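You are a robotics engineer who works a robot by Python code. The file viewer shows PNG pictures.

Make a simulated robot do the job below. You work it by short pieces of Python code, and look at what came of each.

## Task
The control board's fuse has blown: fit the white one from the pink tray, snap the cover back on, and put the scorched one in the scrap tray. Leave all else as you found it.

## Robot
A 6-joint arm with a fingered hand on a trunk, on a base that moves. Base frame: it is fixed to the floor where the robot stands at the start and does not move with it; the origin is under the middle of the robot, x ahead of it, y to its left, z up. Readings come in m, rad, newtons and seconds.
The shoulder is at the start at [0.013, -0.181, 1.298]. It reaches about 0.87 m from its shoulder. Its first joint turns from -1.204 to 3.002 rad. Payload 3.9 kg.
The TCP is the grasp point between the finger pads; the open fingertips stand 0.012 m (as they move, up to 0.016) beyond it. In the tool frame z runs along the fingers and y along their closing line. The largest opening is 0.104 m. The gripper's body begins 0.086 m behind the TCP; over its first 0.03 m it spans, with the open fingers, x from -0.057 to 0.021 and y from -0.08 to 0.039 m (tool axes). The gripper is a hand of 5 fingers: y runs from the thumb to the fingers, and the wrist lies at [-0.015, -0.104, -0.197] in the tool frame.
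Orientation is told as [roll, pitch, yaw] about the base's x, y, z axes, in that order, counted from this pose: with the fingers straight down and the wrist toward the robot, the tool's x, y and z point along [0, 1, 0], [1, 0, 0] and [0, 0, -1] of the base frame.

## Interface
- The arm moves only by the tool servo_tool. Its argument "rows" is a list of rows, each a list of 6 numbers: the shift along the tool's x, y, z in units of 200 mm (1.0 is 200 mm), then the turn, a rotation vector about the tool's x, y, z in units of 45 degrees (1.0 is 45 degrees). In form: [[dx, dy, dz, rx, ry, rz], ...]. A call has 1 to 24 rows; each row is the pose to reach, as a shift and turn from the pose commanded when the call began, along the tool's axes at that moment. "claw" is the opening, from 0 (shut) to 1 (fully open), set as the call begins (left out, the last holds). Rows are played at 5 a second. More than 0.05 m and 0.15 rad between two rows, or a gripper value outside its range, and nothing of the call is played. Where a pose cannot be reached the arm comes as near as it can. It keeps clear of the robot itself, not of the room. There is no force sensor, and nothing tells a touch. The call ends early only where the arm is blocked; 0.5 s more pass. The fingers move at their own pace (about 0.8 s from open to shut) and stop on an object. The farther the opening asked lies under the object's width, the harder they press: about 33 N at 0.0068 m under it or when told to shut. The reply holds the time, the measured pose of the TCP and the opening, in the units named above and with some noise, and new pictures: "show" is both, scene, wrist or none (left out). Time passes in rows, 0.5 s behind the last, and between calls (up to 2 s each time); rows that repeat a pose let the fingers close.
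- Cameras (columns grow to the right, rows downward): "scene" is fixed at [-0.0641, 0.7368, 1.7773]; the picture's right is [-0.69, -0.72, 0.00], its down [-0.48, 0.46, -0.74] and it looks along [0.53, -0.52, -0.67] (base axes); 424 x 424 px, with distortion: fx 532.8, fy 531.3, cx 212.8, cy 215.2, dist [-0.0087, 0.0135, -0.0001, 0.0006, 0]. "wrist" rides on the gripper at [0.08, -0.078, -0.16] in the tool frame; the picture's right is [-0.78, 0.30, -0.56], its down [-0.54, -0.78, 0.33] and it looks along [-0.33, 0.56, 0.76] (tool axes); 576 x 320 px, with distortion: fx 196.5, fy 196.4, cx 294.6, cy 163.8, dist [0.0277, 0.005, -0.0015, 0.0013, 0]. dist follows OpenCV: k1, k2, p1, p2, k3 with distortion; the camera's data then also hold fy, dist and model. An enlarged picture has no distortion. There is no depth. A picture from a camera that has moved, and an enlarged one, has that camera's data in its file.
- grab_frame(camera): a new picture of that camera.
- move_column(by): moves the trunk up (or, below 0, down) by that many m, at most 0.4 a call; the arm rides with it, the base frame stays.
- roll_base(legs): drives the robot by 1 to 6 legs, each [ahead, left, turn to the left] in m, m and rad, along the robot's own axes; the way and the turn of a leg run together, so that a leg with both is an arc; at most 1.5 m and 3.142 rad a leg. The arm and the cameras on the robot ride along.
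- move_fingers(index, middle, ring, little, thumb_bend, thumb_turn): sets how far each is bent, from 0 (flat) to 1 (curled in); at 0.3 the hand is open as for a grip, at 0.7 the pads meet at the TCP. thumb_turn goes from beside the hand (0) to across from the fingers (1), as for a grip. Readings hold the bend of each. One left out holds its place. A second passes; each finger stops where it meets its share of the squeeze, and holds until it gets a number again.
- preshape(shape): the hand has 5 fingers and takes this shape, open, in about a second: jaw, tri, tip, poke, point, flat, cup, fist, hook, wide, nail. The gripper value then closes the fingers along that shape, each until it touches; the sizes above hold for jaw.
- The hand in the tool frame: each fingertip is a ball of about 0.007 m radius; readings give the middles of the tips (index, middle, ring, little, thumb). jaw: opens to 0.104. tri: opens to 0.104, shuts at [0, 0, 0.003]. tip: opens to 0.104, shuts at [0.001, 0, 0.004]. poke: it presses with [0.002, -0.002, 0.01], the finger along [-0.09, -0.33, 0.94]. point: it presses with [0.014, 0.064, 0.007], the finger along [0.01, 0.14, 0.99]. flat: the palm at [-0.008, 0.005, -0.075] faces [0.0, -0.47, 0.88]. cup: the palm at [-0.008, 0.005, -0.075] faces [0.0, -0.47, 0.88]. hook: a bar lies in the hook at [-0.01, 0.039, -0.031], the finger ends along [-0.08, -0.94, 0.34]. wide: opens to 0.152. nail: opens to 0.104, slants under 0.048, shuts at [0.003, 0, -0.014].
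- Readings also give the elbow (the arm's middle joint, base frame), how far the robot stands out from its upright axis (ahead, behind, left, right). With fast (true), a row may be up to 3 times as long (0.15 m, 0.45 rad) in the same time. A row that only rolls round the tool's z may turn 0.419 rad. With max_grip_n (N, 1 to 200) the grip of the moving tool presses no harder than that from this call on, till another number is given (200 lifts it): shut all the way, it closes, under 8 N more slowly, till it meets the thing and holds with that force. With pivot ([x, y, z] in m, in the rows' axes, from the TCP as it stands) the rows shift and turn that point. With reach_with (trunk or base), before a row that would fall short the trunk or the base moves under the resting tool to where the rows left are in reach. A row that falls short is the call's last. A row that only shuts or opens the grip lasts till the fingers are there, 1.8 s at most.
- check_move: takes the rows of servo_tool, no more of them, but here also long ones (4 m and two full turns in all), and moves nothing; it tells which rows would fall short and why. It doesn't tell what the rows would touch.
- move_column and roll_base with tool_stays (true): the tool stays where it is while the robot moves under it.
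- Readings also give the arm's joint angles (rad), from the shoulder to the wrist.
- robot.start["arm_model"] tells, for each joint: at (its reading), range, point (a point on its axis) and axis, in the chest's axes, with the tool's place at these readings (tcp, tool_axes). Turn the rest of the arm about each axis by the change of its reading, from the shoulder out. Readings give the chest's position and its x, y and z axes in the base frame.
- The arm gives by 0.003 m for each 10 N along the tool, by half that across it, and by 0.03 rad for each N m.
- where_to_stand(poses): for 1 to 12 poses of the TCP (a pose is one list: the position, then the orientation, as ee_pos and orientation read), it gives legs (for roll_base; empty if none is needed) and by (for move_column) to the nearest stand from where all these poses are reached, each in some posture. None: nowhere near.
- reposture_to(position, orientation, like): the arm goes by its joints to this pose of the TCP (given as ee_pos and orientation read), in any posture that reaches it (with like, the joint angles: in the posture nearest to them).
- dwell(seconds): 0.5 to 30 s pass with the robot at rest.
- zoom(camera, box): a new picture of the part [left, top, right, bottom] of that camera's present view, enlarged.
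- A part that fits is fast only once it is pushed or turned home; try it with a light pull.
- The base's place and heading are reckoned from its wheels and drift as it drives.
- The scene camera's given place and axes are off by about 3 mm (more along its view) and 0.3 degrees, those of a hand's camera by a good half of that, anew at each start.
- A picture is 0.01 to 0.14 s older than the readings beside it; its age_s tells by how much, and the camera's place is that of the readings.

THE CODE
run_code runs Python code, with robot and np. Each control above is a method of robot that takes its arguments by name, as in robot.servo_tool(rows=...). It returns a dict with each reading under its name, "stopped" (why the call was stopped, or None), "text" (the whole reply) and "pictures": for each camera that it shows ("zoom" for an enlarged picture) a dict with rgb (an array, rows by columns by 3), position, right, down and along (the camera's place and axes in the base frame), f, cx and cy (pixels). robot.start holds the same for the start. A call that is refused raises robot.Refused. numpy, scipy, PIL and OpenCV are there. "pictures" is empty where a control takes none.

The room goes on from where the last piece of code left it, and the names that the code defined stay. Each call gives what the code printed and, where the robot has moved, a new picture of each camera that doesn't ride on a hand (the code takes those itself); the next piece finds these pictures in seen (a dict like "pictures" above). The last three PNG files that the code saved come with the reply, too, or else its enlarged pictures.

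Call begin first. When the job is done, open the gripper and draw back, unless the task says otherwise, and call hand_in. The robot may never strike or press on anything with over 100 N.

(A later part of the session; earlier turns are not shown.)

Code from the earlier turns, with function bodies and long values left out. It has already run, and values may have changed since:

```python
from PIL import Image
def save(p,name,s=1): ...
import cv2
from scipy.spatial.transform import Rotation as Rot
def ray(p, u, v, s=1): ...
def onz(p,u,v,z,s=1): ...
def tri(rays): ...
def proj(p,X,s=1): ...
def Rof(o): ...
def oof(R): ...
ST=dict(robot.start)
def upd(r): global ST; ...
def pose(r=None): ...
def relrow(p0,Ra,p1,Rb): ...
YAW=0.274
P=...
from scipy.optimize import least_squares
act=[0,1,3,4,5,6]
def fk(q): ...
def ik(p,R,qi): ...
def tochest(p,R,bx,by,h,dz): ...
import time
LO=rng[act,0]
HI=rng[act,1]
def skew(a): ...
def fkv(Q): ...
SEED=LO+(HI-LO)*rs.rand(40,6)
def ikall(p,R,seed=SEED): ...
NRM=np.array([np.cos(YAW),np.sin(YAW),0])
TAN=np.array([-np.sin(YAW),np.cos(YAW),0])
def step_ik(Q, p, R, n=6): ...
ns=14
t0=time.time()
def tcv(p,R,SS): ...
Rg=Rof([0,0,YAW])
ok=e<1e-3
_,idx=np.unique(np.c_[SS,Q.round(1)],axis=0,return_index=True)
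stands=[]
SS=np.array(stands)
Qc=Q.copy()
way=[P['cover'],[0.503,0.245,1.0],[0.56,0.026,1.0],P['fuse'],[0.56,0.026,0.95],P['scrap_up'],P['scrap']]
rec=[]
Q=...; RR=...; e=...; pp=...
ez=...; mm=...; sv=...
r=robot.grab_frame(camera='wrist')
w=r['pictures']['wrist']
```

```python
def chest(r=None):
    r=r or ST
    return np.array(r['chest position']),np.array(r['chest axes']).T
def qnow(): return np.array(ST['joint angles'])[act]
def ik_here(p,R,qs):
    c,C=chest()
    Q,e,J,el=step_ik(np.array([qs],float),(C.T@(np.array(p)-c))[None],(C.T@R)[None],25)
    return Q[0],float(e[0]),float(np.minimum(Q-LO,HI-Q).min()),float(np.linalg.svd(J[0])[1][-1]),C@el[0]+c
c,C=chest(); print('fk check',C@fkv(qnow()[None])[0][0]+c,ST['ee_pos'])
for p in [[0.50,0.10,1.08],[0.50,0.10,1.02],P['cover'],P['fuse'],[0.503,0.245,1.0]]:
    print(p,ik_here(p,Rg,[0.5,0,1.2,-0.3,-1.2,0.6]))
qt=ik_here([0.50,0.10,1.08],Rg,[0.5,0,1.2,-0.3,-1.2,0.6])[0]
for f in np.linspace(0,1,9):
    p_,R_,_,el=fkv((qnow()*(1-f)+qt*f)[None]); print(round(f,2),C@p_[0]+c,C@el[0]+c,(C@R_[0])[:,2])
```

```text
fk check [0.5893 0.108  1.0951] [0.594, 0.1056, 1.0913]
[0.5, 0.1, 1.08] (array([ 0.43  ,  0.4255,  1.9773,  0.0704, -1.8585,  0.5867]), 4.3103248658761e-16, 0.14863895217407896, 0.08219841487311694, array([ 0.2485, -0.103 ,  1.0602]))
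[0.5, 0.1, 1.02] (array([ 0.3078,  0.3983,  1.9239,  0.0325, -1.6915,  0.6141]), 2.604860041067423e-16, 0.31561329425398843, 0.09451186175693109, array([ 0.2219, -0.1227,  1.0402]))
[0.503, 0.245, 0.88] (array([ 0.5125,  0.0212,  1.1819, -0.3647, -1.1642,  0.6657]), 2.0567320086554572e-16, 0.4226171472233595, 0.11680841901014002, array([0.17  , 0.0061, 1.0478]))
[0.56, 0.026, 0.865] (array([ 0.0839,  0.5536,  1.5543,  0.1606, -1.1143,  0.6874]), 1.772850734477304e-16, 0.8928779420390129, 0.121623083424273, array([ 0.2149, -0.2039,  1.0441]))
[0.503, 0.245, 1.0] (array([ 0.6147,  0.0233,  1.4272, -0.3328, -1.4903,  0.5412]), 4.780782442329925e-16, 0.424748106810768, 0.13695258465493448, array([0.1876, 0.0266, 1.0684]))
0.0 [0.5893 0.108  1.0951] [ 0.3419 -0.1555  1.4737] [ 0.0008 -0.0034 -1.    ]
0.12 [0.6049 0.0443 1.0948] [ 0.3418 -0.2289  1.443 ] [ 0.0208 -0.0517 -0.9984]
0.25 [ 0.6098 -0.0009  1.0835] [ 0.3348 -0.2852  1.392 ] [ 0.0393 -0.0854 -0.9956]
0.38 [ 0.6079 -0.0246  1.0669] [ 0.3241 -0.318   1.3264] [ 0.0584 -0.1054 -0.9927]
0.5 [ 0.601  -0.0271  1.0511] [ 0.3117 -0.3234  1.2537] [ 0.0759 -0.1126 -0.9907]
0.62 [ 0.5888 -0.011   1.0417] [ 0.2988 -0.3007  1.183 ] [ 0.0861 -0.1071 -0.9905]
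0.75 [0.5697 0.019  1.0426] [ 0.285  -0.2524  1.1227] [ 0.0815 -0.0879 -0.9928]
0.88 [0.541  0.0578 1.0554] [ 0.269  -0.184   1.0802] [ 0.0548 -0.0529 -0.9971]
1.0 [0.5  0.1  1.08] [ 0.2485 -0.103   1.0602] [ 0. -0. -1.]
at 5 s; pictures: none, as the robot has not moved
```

```python
qt=ik_here([0.50,0.10,1.05],Rg,[0.5,0,1.2,-0.3,-1.2,0.6])[0]
like=[float(x) for x in np.insert(qt,2,0)]
r=upd(robot.reposture_to(position=[0.50,0.10,1.05],orientation=[0,0,YAW],like=like)); print(r['text'])
r=upd(robot.preshape(shape='tip')); print(r['text'])
r=robot.grab_frame(camera='wrist'); w=r['pictures']['wrist']; save(w,'b.png',2)
```

```text
time_s: 10.0
ee_pos: [0.5014, 0.0989, 1.0503]
orientation: [0.005, -0.001, 0.273]
finger_gap: 0.1039
shape: jaw
bend: [0.3, 0.3, 0.3, 0.3, 0.3, 0.97]
fingertips: [[0.0066, 0.0586, 0.003], [-0.0104, 0.0589, 0.005], [-0.028, 0.0593, -0.0004], [-0.0422, 0.0576, -0.0189], [0.0007, -0.059, 0.0021]]
joint angles: [0.372, 0.4, 0.0, 1.965, 0.04, -1.791, 0.597]
elbow: [0.238, -0.1124, 1.0501]
trunk travel left (down, up): [-0.423, 0.034]
robot x, y, heading: [-0.1027, -0.0297, 0.888]
stands out: [0.542, 0.323, 0.284, 0.463]
chest position: [-0.1153, -0.0546, 1.3202]
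chest axes: [[0.6298, 0.7767, -0.0045], [-0.7767, 0.6298, 0.0028], [0.0051, 0.0017, 1.0]]
time_s: 10.9
ee_pos: [0.5015, 0.0986, 1.05]
orientation: [0.003, -0.001, 0.273]
finger_gap: 0.1031
shape: tip
bend: [0.31, 0.9, 0.92, 0.93, 0.3, 0.97]
fingertips: [[0.0008, 0.058, 0.0032], [-0.0094, -0.0028, -0.0426], [-0.025, -0.007, -0.0501], [-0.0374, -0.0102, -0.0562], [0.0007, -0.059, 0.0021]]
joint angles: [0.372, 0.4, 0.0, 1.965, 0.04, -1.789, 0.597]
elbow: [0.238, -0.1124, 1.0501]
trunk travel left (down, up): [-0.423, 0.034]
robot x, y, heading: [-0.1027, -0.0297, 0.888]
stands out: [0.538, 0.323, 0.284, 0.449]
chest position: [-0.1153, -0.0547, 1.3202]
chest axes: [[0.6298, 0.7767, -0.0045], [-0.7767, 0.6298, 0.0029], [0.0051, 0.0017, 1.0]]
at 11 s; pictures: scene, b.png
```

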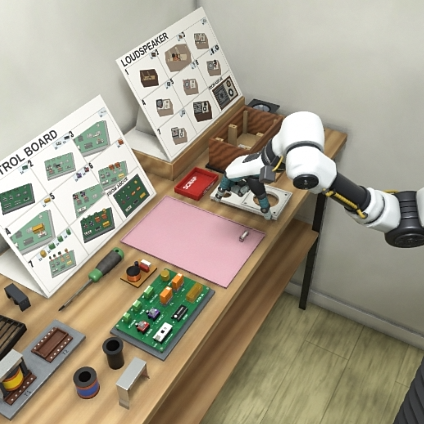

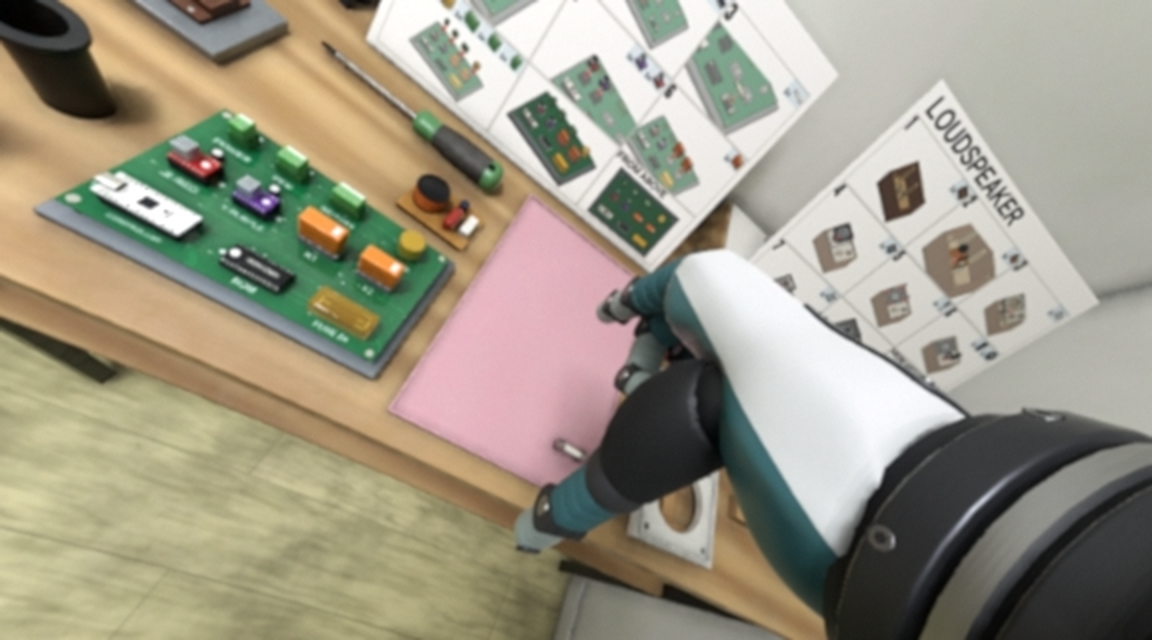

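```python
CMD=[np.array([0.50,0.10,1.05]),Rg.copy()]
LOG=[]
def brief(r):
    p=np.array(r['ee_pos'])
    print('t',r['time_s'],'pos',p,'ntz',np.array([p@NRM,p@TAN,p[2]]),'ori',r['orientation'],'gap',r['finger_gap'],'err mm',((p-CMD[0])@np.c_[NRM,TAN,[0,0,1]]*1000).round(1),'stopped',r['stopped'])
def go(p=None,R=None,step=0.02,astep=0.08,claw=None,hold=0,quiet=False,**kw):
    p0,Ra=CMD
    p=p0 if p is None else np.array(p,float); R=Ra if R is None else R
    rv=Rot.from_matrix(Ra.T@R).as_rotvec()
    n=int(max(1,np.ceil(np.linalg.norm(p-p0)/step-1e-6),np.ceil(np.linalg.norm(rv)/astep-1e-6)))
    way=[(p0+(p-p0)*k/n,Ra@Rot.from_rotvec(rv*k/n).as_matrix()) for k in range(1,n+1)]+[(p,R)]*hold
    while way:
        ch,way=way[:24],way[24:]
        rows=[[float(x) for x in relrow(CMD[0],CMD[1],a,b)] for a,b in ch]
        a=dict(rows=rows,**kw)
        if claw is not None: a['claw']=float(claw); claw=None
        r=upd(robot.servo_tool(**a))
        if r['stopped']:
            print('STOPPED',r['text']); CMD[0],CMD[1]=pose(r); return r
        CMD[0],CMD[1]=ch[-1]
    if not quiet: brief(r)
    return r
def W(n,t,z): return NRM*n+TAN*t+np.array([0,0,z])
def B(p): p=np.array(p); return np.array([p@NRM,p@TAN,p[2]])
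def zoomat(cam,X,half,name=None,sc=2):
    p=robot.grab_frame(camera=cam)['pictures'][cam]
    u,v=proj(p,X); H,Wd=p['rgb'].shape[:2]
    u=min(max(u,half),Wd-half); v=min(max(v,half),H-half)
    z=robot.zoom(camera=cam,box=[int(round(u-half)),int(round(v-half)),int(round(u-half))+2*half,int(round(v-half))+2*half])['pictures']['zoom']
    if name: save(z,name,sc)
    return z
r=go(claw=0.15); print(r['text'])
zw=zoomat('wrist',ST['ee_pos'],32,'a.png'); print(zw['rgb'].shape,{k:v for k,v in zw.items() if k!='rgb'})
zs=zoomat('scene',np.array(ST['ee_pos'])+[0,0,0.015],30,'b.png')
```

```text
t 13.1 pos [0.5015 0.0987 1.05  ] ntz [ 0.5095 -0.0407  1.05  ] ori [0.003, -0.001, 0.273] gap 0.0116 err mm [ 1.1 -1.7  0. ] stopped None
time_s: 13.1
ee_pos: [0.5015, 0.0987, 1.05]
orientation: [0.003, -0.001, 0.273]
finger_gap: 0.0116
shape: tip
bend: [0.64, 0.93, 0.95, 0.96, 0.66, 1.0]
fingertips: [[-0.0002, 0.0143, 0.0043], [-0.0088, -0.0039, -0.0467], [-0.0257, -0.0074, -0.0557], [-0.0375, -0.008, -0.0616], [-0.0004, -0.0148, 0.0028]]
joint angles: [0.372, 0.401, 0.0, 1.965, 0.04, -1.789, 0.597]
elbow: [0.238, -0.1124, 1.0501]
joints allow a turn about the tool's z of: [0.873, -1.92]
trunk travel left (down, up): [-0.423, 0.034]
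robot x, y, heading: [-0.1027, -0.0297, 0.888]
stands out: [0.522, 0.323, 0.284, 0.449]
chest position: [-0.1153, -0.0547, 1.3202]
chest axes: [[0.6298, 0.7767, -0.0045], [-0.7767, 0.6298, 0.0029], [0.0051, 0.0017, 1.0]]
(320, 576, 3) {'position': array([0.4039, 0.1564, 1.2094]), 'right': array([ 0.4956, -0.6695,  0.5533]), 'down': array([-0.6041, -0.7234, -0.3342]), 'along': array([ 0.624 , -0.1685, -0.763 ]), 'f': 984.6, 'cx': 295.9, 'cy': -26.2, 'age_s': 0.087}
at 13 s; pictures: scene, a.png, b.png
```

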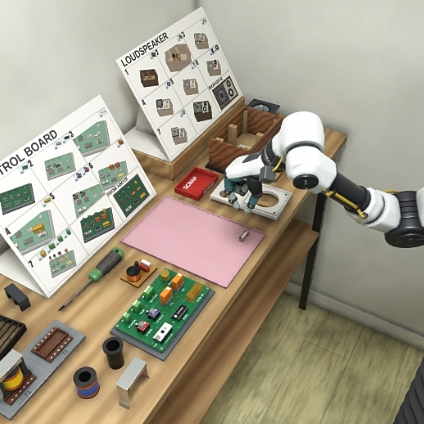

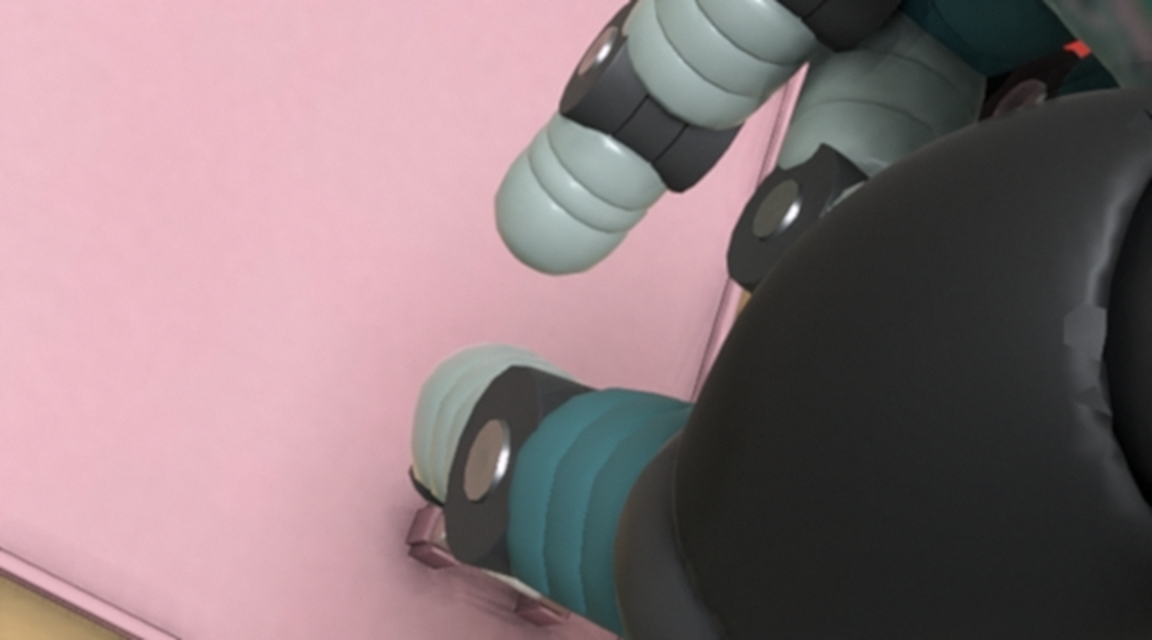

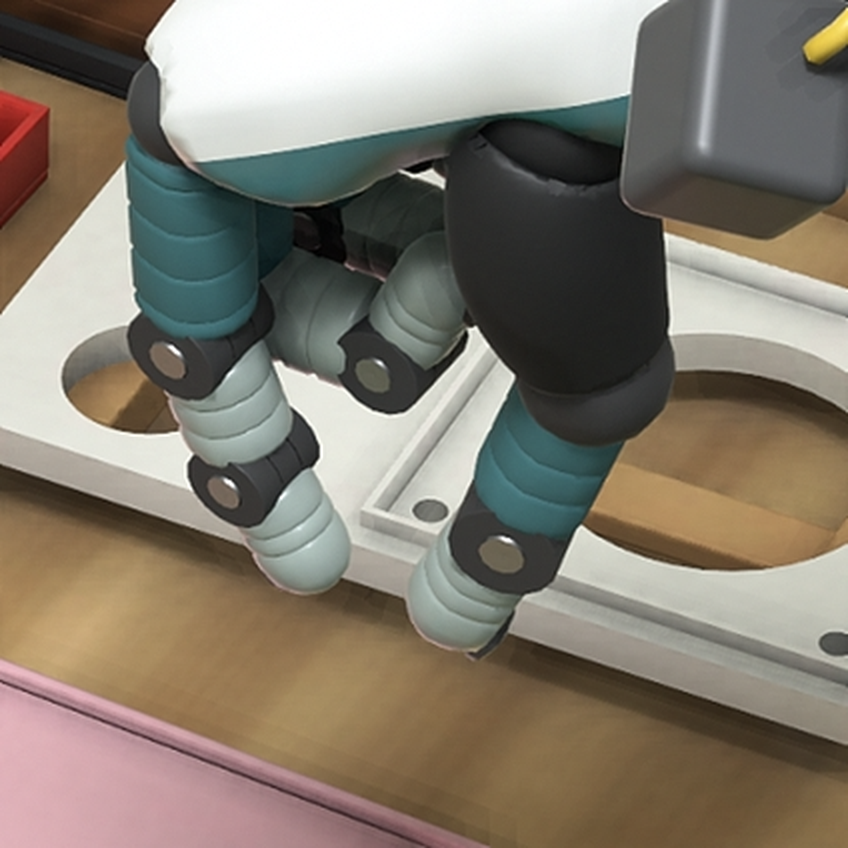

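```python
def zoomat(cam,X,half,name=None,sc=2):
    p=robot.grab_frame(camera=cam)['pictures'][cam]
    u,v=proj(p,X); H,Wd=p['rgb'].shape[:2]
    hv=half; hu=int(round(half*Wd/H))
    u=int(round(min(max(u,hu),Wd-hu))); v=int(round(min(max(v,hv),H-hv)))
    r=robot.zoom(camera=cam,box=[u-hu,v-hv,u+hu,v+hv]); z=r['pictures']['zoom']
    z['tcp']=pose(r if 'ee_pos' in r else None); z['cmd']=(CMD[0].copy(),CMD[1].copy())
    if name: save(z,name,sc)
    return z
COV=W(0.5505,0.0998,0.88)
V={}
for k,(n,t,z,yaw) in enumerate([(0.52,0.0,0.95,0),(0.628,0.02,0.95,0),(0.628,0.10,0.96,0)]):
    print(ik_here(W(n,t,z),Rof([0,0,YAW+yaw]),qnow())[1:4])
    go(W(n,t,z),Rof([0,0,YAW+yaw]),step=0.025,hold=2)
    V[k]=zoomat('wrist',COV,40,'v%d.png'%k)
```

```text
(2.652895192161968e-16, 0.5304288844342671, 0.128676526566151)
t 14.6 pos [0.5007 0.1411 0.9496] ntz [0.5202 0.0004 0.9496] ori [0.003, 0.0, 0.273] gap 0.0156 err mm [ 0.2  0.4 -0.4] stopped None
(5.548082731819456e-16, 0.6514197298961972, 0.10822028550098077)
t 16.3 pos [0.5995 0.1884 0.9487] ntz [0.6281 0.0192 0.9487] ori [0.003, -0.001, 0.273] gap 0.0156 err mm [ 0.1 -0.8 -1.3] stopped None
(2.020526575823962e-16, 0.5026856979910314, 0.09087615978151288)
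t 17.7 pos [0.5778 0.2669 0.9604] ntz [0.6285 0.1006 0.9604] ori [0.003, -0.001, 0.273] gap 0.0156 err mm [0.5 0.6 0.4] stopped None
at 18 s; pictures: scene, v0.png, v1.png, v2.png
```

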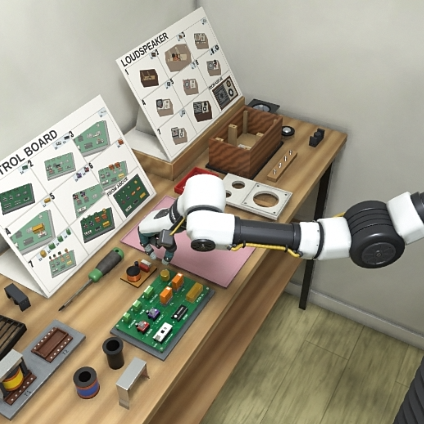

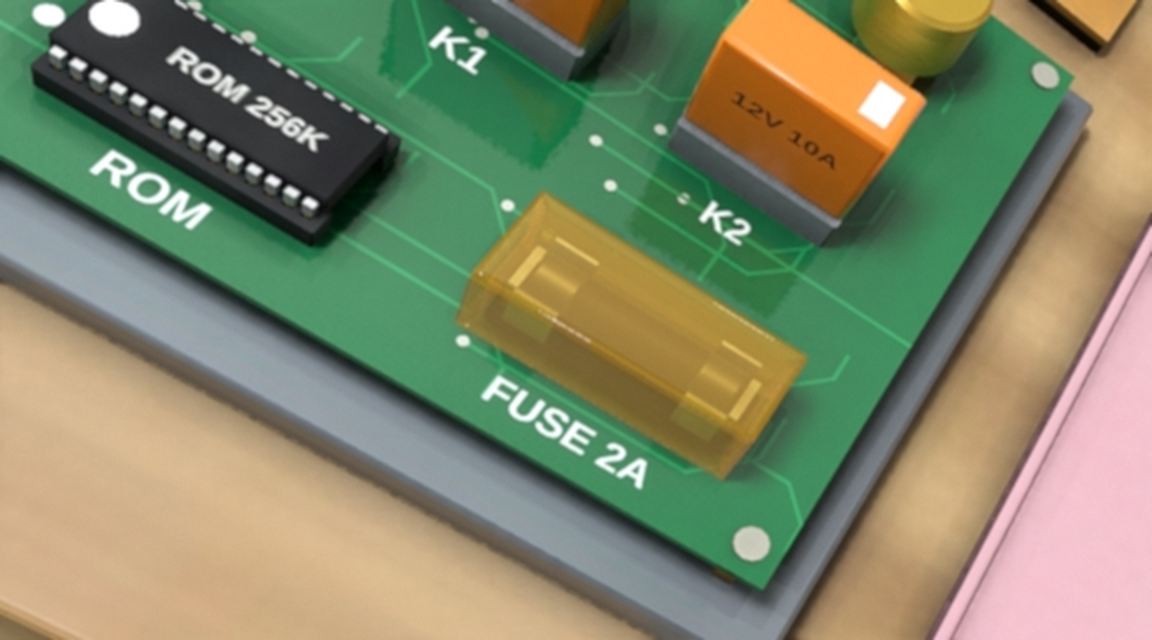

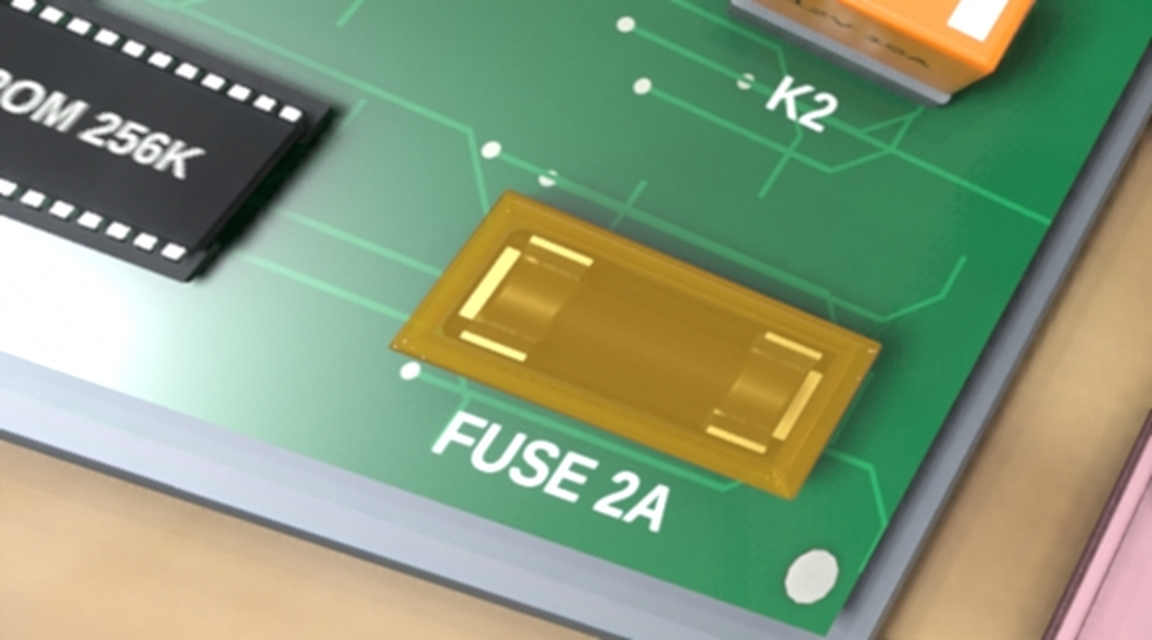

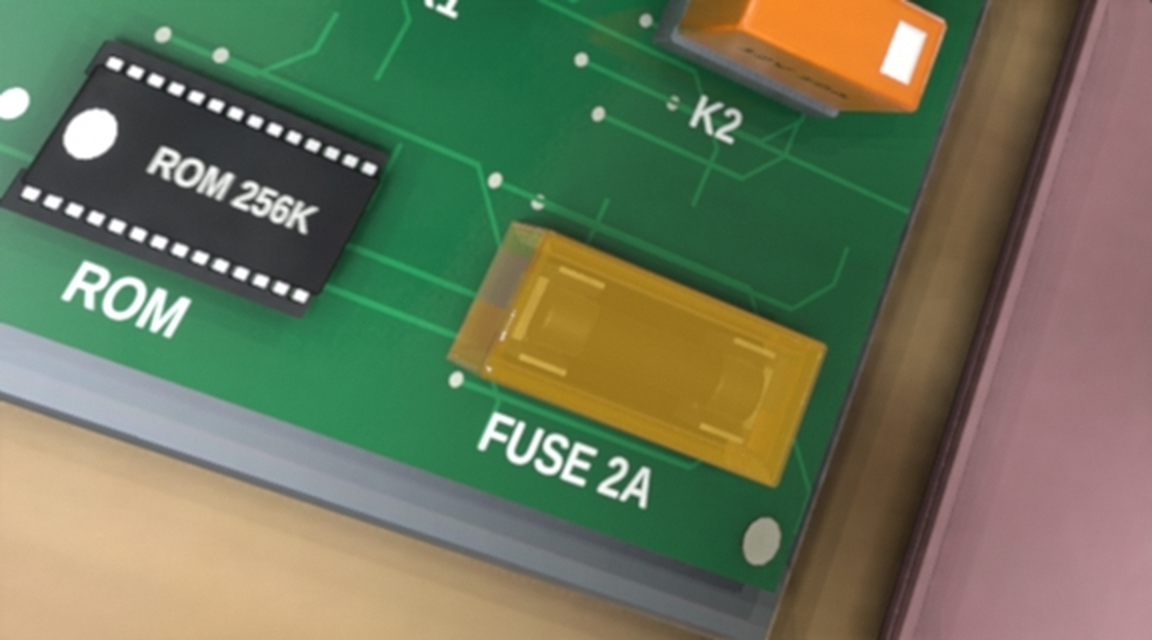

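```python
OBS={'a':{0:(507,205),1:(491,150),2:(495,180)},'b':{0:(462,341),1:(410,371),2:(456,380)},'c':{0:(596,140),1:(626,24),2:(581,60)},'d':{0:(610,185),1:(642,86),2:(598,114)},'s':{0:(751,543),1:(811,577),2:(761,541)},
'FL':{0:(545,192),1:(507,191),2:(552,231)},'FR':{0:(806,356),1:(881,346),2:(826,346)},'NR':{0:(752,441),1:(794,499),2:(777,486)},'NL':{0:(479,274),1:(389,347),2:(487,371)}}
X={}
for k,o in OBS.items():
    X[k],e=tri([ray(V[i],*uv,2) for i,uv in o.items()]); print(k,B(X[k]),np.round(np.array(e)*1000,2))
for k,(n,t,z,o) in zip([3,4,5],[(0.55,0.10,0.96,[0,0,0.6]),(0.55,0.09,0.95,[0,0,-0.45]),(0.53,0.07,0.95,[0,-0.35,0])]):
    R=Rof([o[0],o[1],YAW+o[2]]); kk=ik_here(W(n,t,z),R,qnow()); print(kk[1:])
    if kk[1]<1e-4 and kk[2]>0.1:
        go(W(n,t,z),R,step=0.025,hold=3)
        V[k]=zoomat('wrist',COV,40,'v%d.png'%k)
```

```text
a [0.5634 0.1166 0.8762] [0.38 0.35 0.1 ]
b [0.5416 0.1098 0.8761] [0.37 0.36 0.1 ]
c [0.5808 0.1129 0.8763] [0.46 0.38 0.22]
d [0.5755 0.1074 0.8762] [0.43 0.37 0.16]
s [0.5362 0.0617 0.8768] [0.39 0.31 0.11]
FL [0.5597 0.1116 0.893 ] [0.51 0.55 0.05]
FR [0.5592 0.0701 0.893 ] [0.23 0.19 0.09]
NR [0.5431 0.0701 0.8932] [0.27 0.23 0.09]
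NL [0.5438 0.1117 0.8931] [0.78 0.79 0.16]
(2.9754818167142257e-16, 0.5749516483279141, 0.13695471528523567, array([ 0.2109, -0.0215,  1.056 ]))
t 19.9 pos [0.5021 0.2461 0.9612] ntz [0.55   0.1011 0.9612] ori [-0.001, 0.002, 0.874] gap 0.0156 err mm [-0.   1.1  1.2] stopped None
(2.587624584946585e-16, 0.3749604652138033, 0.11835228941759829, array([0.1767, 0.0412, 1.0716]))
t 23.4 pos [0.5068 0.2365 0.9498] ntz [0.5519 0.0905 0.9498] ori [0.002, 0.003, -0.18] gap 0.0156 err mm [ 1.9  0.5 -0.2] stopped None
(4.3693227807130023e-16, 0.3828609524216818, 0.11472868974330763, array([ 0.1141, -0.0416,  1.0097]))
t 25.7 pos [0.4921 0.211  0.9495] ntz [0.5308 0.07   0.9495] ori [0.003, -0.353, 0.277] gap 0.0156 err mm [ 0.8 -0.  -0.5] stopped None
at 26 s; pictures: scene, v3.png, v4.png, v5.png
```

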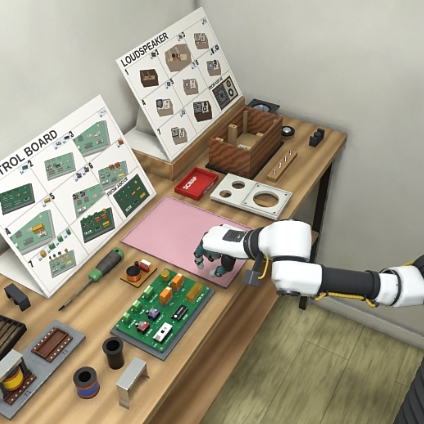

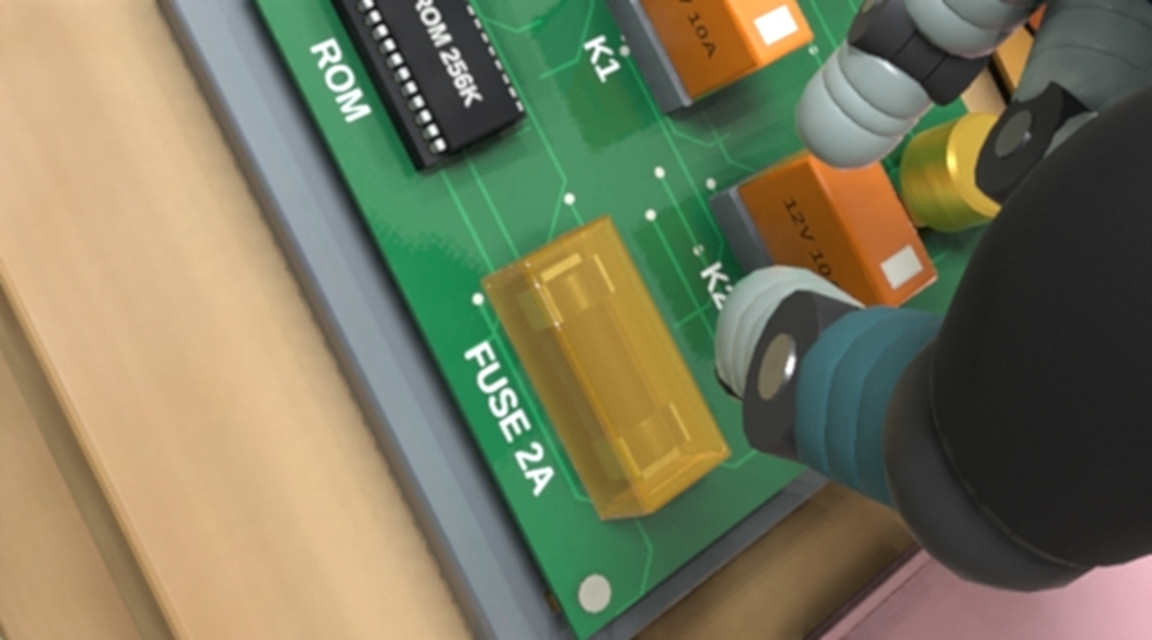

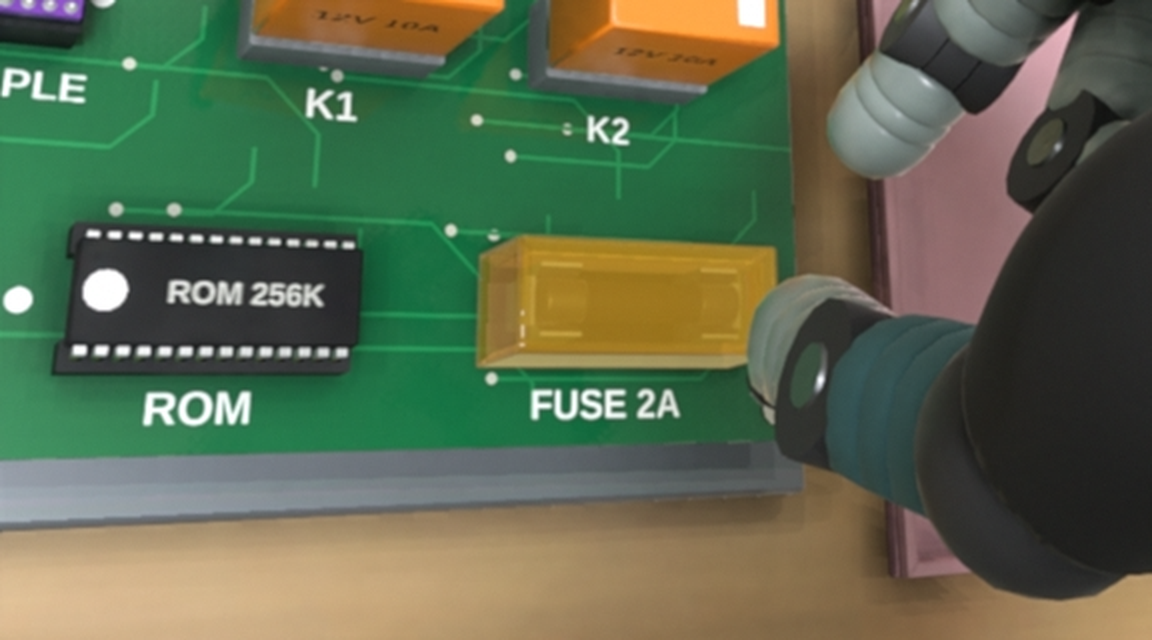

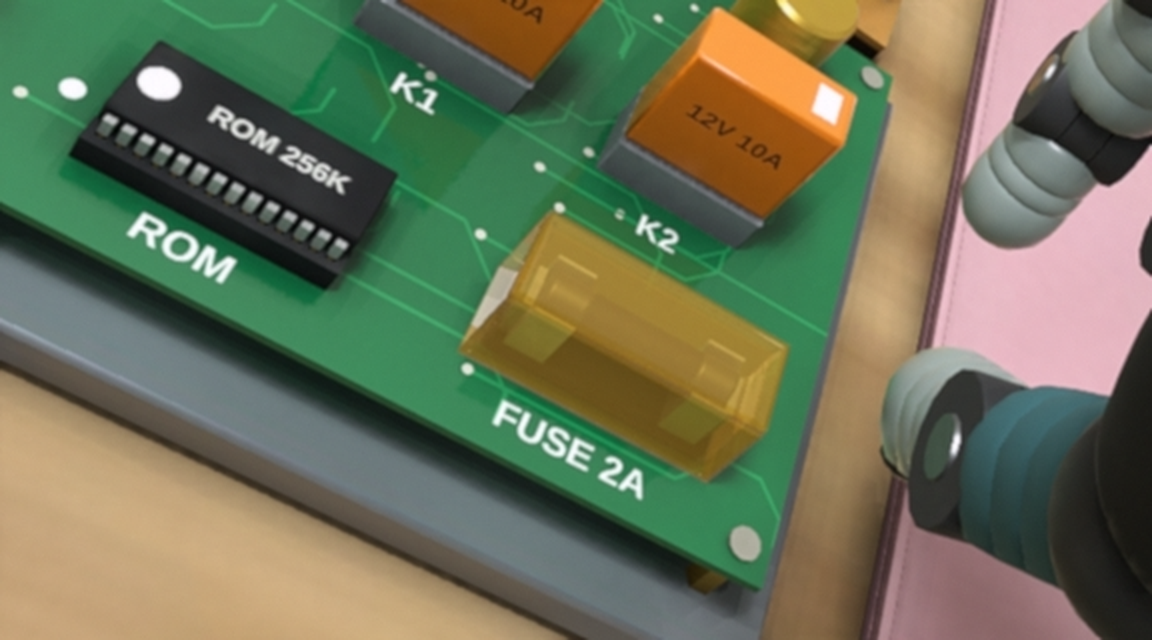

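```python
add={3:dict(a=(569,199),b=(477,299),c=(659,173),d=(651,215),s=(594,593),FL=(607,214),FR=(731,454),NR=(646,514),NL=(523,263)),
4:dict(a=(450,231),b=(491,379),c=(476,120),d=(511,156),FL=(526,236),FR=(776,247),NL=(521,353)),
5:dict(a=(481,234),b=(467,369),c=(540,167),d=(559,208),s=(745,543),FL=(554,210),FR=(789,348))}
for i,d in add.items():
    for k,uv in d.items(): OBS[k][i]=uv
def blob(p,uv,rad,s=2):
    im=p['rgb'][...,0].astype(float); u=(uv[0]+.5)/s-.5; v=(uv[1]+.5)/s-.5
    yy,xx=np.mgrid[:im.shape[0],:im.shape[1]]; m=(xx-u)**2+(yy-v)**2<rad**2
    lo=np.percentile(im[m],25);hi=im[m].max(); wt=np.clip((im-lo)/(hi-lo)-0.3,0,0.4)*m
    return (((wt*xx).sum()/wt.sum()+.5)*s-.5,((wt*yy).sum()/wt.sum()+.5)*s-.5)
for k in 'abcds':
    for i in OBS[k]: OBS[k][i]=blob(V[i],OBS[k][i],20 if k=='s' else 6.5)
def corr(p,he):
    # correct a wrist picture by the mounting error he (shift in camera axes, rotvec in camera axes)
    C=np.c_[p['right'],p['down'],p['along']]; U,_,Vt=np.linalg.svd(C); C=U@Vt
    q=dict(p); q['position']=p['position']+C@he[:3]; C2=C@Rot.from_rotvec(he[3:6]).as_matrix()
    q['right'],q['down'],q['along']=C2.T
    return q
def BA(OBS,V,sig_pose=(0.0003,0.0006)):
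    keys=list(OBS); ids=sorted({i for o in OBS.values() for i in o})
    X0=[tri([ray(V[i],*uv,2) for i,uv in OBS[k].items()])[0] for k in keys]
    def f(x):
        he=x[:6]; dv=x[6:6+6*len(ids)].reshape(-1,6); Xs=x[6+6*len(ids):].reshape(-1,3)
        Vc={i:corr(V[i],he+dv[j]) for j,i in enumerate(ids)}
        r=[he[:3]/0.002,he[3:]/0.003,(dv[:,:3]/sig_pose[0]).ravel(),(dv[:,3:]/sig_pose[1]).ravel()]
        for k,Xk in zip(keys,Xs):
            for i,uv in OBS[k].items(): r.append((proj(Vc[i],Xk,2)-uv)/(0.7 if len(k)==1 else 2.0))
        return np.concatenate(r)
    r=least_squares(f,np.r_[np.zeros(6+6*len(ids)),np.ravel(X0)],x_scale=1e-3)
    cov=np.linalg.inv(r.jac.T@r.jac); sd=np.sqrt(np.diag(cov))
    print('cost',r.cost*2,'n',len(r.fun)-len(r.x),'he',r.x[:6]*1000,'sd',sd[:6]*1000)
    print((r.x[6:6+6*len(ids)].reshape(-1,6)*1000).round(2))
    Xs=r.x[6+6*len(ids):].reshape(-1,3); sx=sd[6+6*len(ids):].reshape(-1,3)
    for k,Xk,s_ in zip(keys,Xs,sx): print(k,B(Xk),(s_*1000).round(2))
    return r.x[:6],dict(zip(keys,Xs))
HE,X=BA(OBS,V)
```

```text
cost 79.27253759992654 n 73 he [-1.1167  2.5388  2.8944  0.9996  2.1969 -2.1708] sd [0.8543 0.8077 0.973  2.2303 2.2727 2.0323]
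[[-0.45  0.37 -0.13 -0.42 -0.46 -0.25]
 [ 0.09  0.18  0.31 -0.18  0.22  0.02]
 [-0.47 -0.22 -0.    0.26 -0.34  0.4 ]
 [ 0.51  0.17 -0.1  -0.13  0.39 -0.33]
 [ 0.31  0.02  0.12 -0.04  0.32 -0.07]
 [-0.01 -0.46 -0.13  0.55 -0.04  0.15]]
a [0.5632 0.1148 0.8708] [0.46 0.49 0.99]
b [0.5413 0.1079 0.8709] [0.45 0.49 0.98]
c [0.5807 0.1111 0.8708] [0.46 0.49 1.01]
d [0.5754 0.1055 0.8703] [0.46 0.49 1.  ]
s [0.5359 0.0595 0.8718] [0.45 0.48 0.99]
FL [0.5593 0.1098 0.8881] [0.47 0.5  1.04]
FR [0.559  0.0679 0.8878] [0.47 0.5  1.05]
NR [0.5427 0.0679 0.8875] [0.47 0.5  1.09]
NL [0.5432 0.1099 0.8879] [0.46 0.5  1.06]
at 26 s; pictures: none, as the robot has not moved
```

```python
def tips(r=None):
    r=r or ST; p,R=pose(r); ft=np.array(r['fingertips']); return p+R@ft[0],p+R@ft[4]
def ballpts(p,c,rad,n=40):
    d=c-p['position'];d/=np.linalg.norm(d);a=np.cross(d,[0,0,1.]);a/=np.linalg.norm(a);b=np.cross(d,a)
    return [c+rad*(np.cos(t)*a+np.sin(t)*b) for t in np.linspace(0,2*np.pi,n)]
def draw(p,polys,name,sc=2,crop=None):
    im=np.array(Image.fromarray(p['rgb'].astype(np.uint8)).resize((int(p['rgb'].shape[1]*sc),int(p['rgb'].shape[0]*sc)),Image.LANCZOS))
    for pc,pl,col in polys:
        uv=np.array([proj(pc,x,sc) for x in pl])
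        if len(uv)==1: cv2.circle(im,tuple(np.round(uv[0]*16).astype(int)),32,col,-1,cv2.LINE_AA,4)
        else: cv2.polylines(im,[np.round(uv*16).astype(np.int32)],False,col,1,cv2.LINE_AA,4)
    if crop: im=im[crop[1]:crop[3],crop[0]:crop[2]]
    Image.fromarray(im).save(name)
go(W(0.551,0.089,0.93),Rg,claw=0.3,hold=3)
print(ST['fingertips'])
ti,tt=tips()
zw=zoomat('wrist',ST['ee_pos'],30); zc=corr(zw,HE)
draw(zw,[(zw,ballpts(zw,ti,0.007),(255,0,0)),(zw,ballpts(zw,tt,0.007),(255,0,0)),(zc,ballpts(zw,ti,0.007),(0,0,255)),(zc,ballpts(zw,tt,0.007),(0,0,255))],'a.png')
zs=zoomat('scene',np.array(ST['ee_pos'])-[0,0,0.02],30)
draw(zs,[(zs,ballpts(zs,ti,0.007),(255,0,0)),(zs,ballpts(zs,tt,0.007),(255,0,0)),(zs,[X[k] for k in ['FL','FR','NR','NL','FL']],(0,0,255))]+[(zs,[X[k]],(0,0,255)) for k in 'abcds'],'b.png')
```

```text
t 27.4 pos [0.5067 0.2356 0.9302] ntz [0.5515 0.0897 0.9302] ori [0.002, 0.002, 0.276] gap 0.0307 err mm [0.5 0.7 0.2] stopped None
[[0.0008, 0.0228, 0.0043], [-0.0088, -0.0039, -0.0467], [-0.0252, -0.0071, -0.0562], [-0.0375, -0.008, -0.0616], [0.0002, -0.0244, 0.0035]]
at 27 s; pictures: scene, a.png, b.png
```

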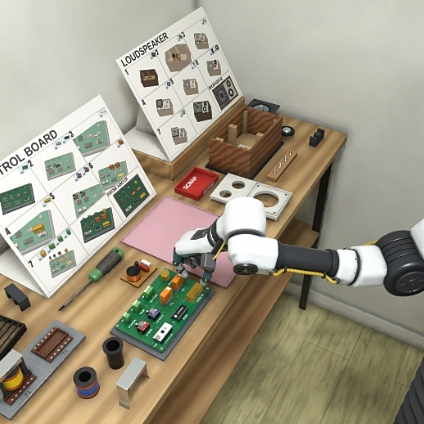

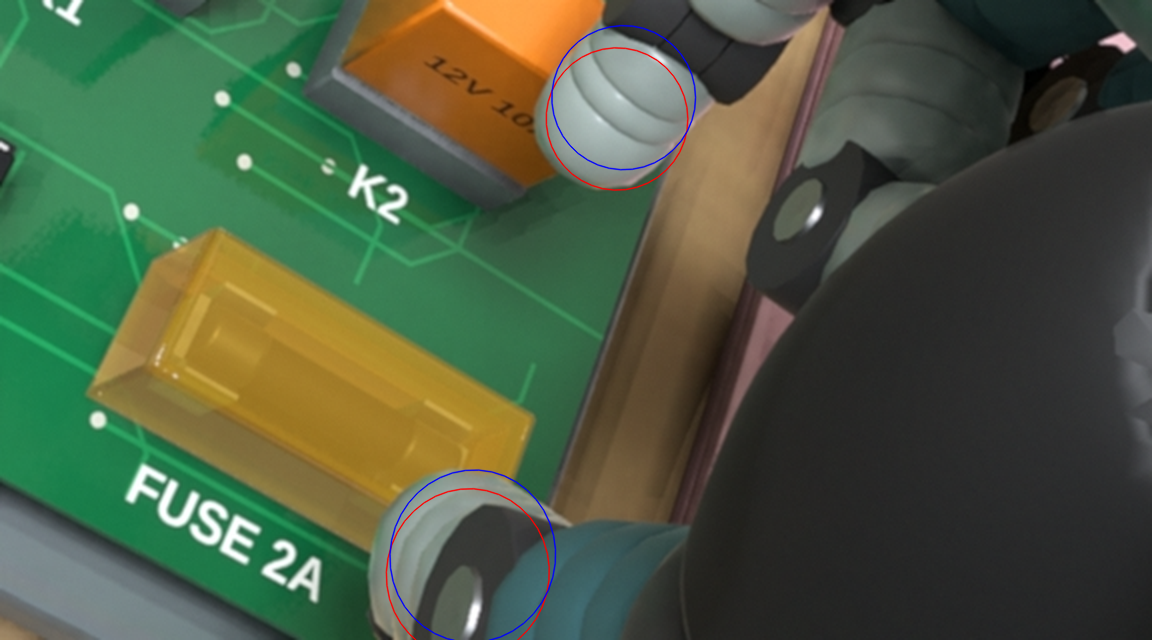

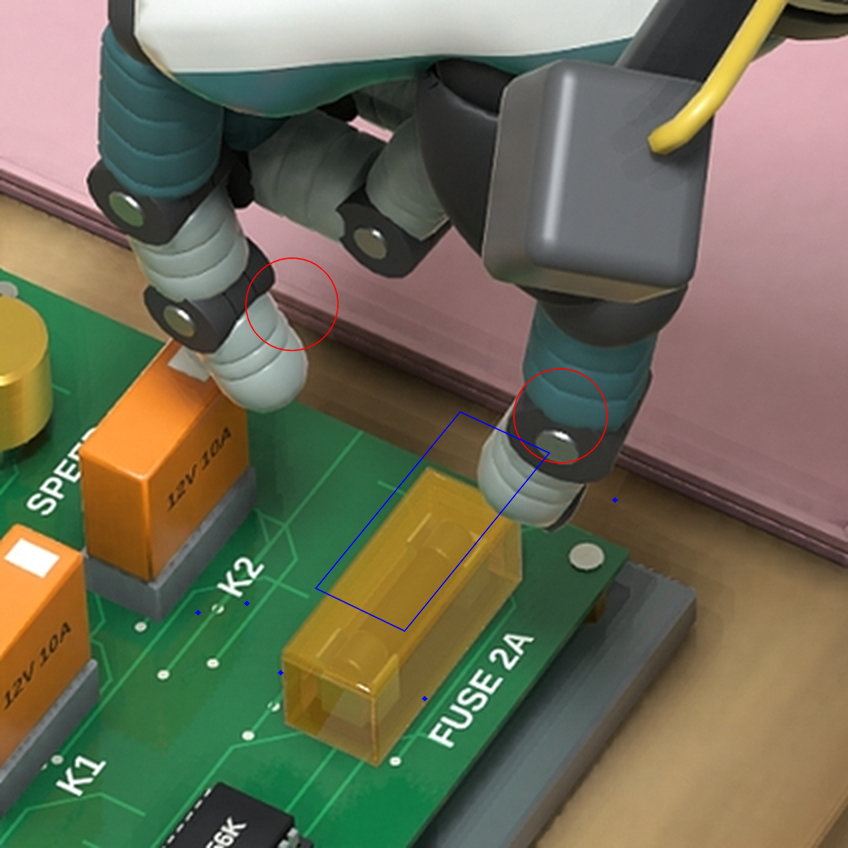

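```python
V[6]=zw; S6=zs; T6=(ti,tt)
go(W(0.551-0.0085,0.089,0.912),Rg,claw=0.04,hold=4)
print(ST['fingertips'],ST['finger_gap'])
def probe(zs_,thr=0.0007):
    out=[];e0=None
    for z in zs_:
        p=CMD[0].copy();p[2]=z
        r=go(p,quiet=True)
        ti,tt=tips(); e=ti[2]-z
        if e0 is None: e0=e
        print(round(z,4),'tcp',B(r['ee_pos']),'ori',r['orientation'],'idx',B(ti),'th',B(tt),'d',round((e-e0)*1000,2))
        if e-e0>thr: break
probe(np.arange(0.908,0.8955,-0.001),0.0009)
zw=zoomat('wrist',ST['ee_pos'],30,'a.png'); zs=zoomat('scene',np.array(ST['ee_pos'])-[0,0,0.01],30,'b.png')
V[7]=zw;S7=zs;T7=tips()
```

```text
t 28.6 pos [0.498  0.2327 0.9112] ntz [0.5424 0.0893 0.9112] ori [0.002, 0.002, 0.276] gap 0.0032 err mm [-0.1  0.3 -0.8] stopped None
[[0.0023, 0.0069, 0.004], [-0.0093, -0.0039, -0.0484], [-0.0252, -0.0071, -0.0562], [-0.0359, -0.0075, -0.0616], [-0.0008, -0.0092, 0.0023]] 0.0032
0.908 tcp [0.5428 0.0884 0.9082] ori [0.001, 0.002, 0.276] idx [0.5519 0.0892 0.9045] th [0.533  0.0888 0.9053] d 0.0
0.907 tcp [0.5427 0.0894 0.9064] ori [0.002, 0.002, 0.276] idx [0.5518 0.0901 0.9027] th [0.5329 0.0898 0.9035] d -0.8
0.906 tcp [0.5421 0.0897 0.9063] ori [0.002, 0.002, 0.276] idx [0.5512 0.0904 0.9026] th [0.5323 0.0901 0.9034] d 0.1
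0.905 tcp [0.5417 0.0881 0.905 ] ori [0.002, 0.002, 0.276] idx [0.5507 0.0889 0.9013] th [0.5318 0.0885 0.9021] d -0.2
0.904 tcp [0.5432 0.0886 0.9046] ori [0.001, 0.002, 0.276] idx [0.5523 0.0893 0.9009] th [0.5334 0.089  0.9017] d 0.4
0.903 tcp [0.5418 0.0891 0.9031] ori [0.002, 0.002, 0.276] idx [0.5509 0.0898 0.8994] th [0.532  0.0895 0.9002] d -0.1
0.902 tcp [0.5438 0.0897 0.9021] ori [0.002, 0.002, 0.276] idx [0.5529 0.0904 0.8984] th [0.534  0.0901 0.8992] d -0.1
0.901 tcp [0.5439 0.0897 0.9019] ori [0.002, 0.0, 0.276] idx [0.553  0.0904 0.8982] th [0.5341 0.0901 0.899 ] d 0.72
0.9 tcp [0.5441 0.0897 0.9017] ori [0.002, 0.0, 0.276] idx [0.5532 0.0905 0.898 ] th [0.5343 0.0901 0.8988] d 1.52
at 33 s; pictures: scene, a.png, b.png
```

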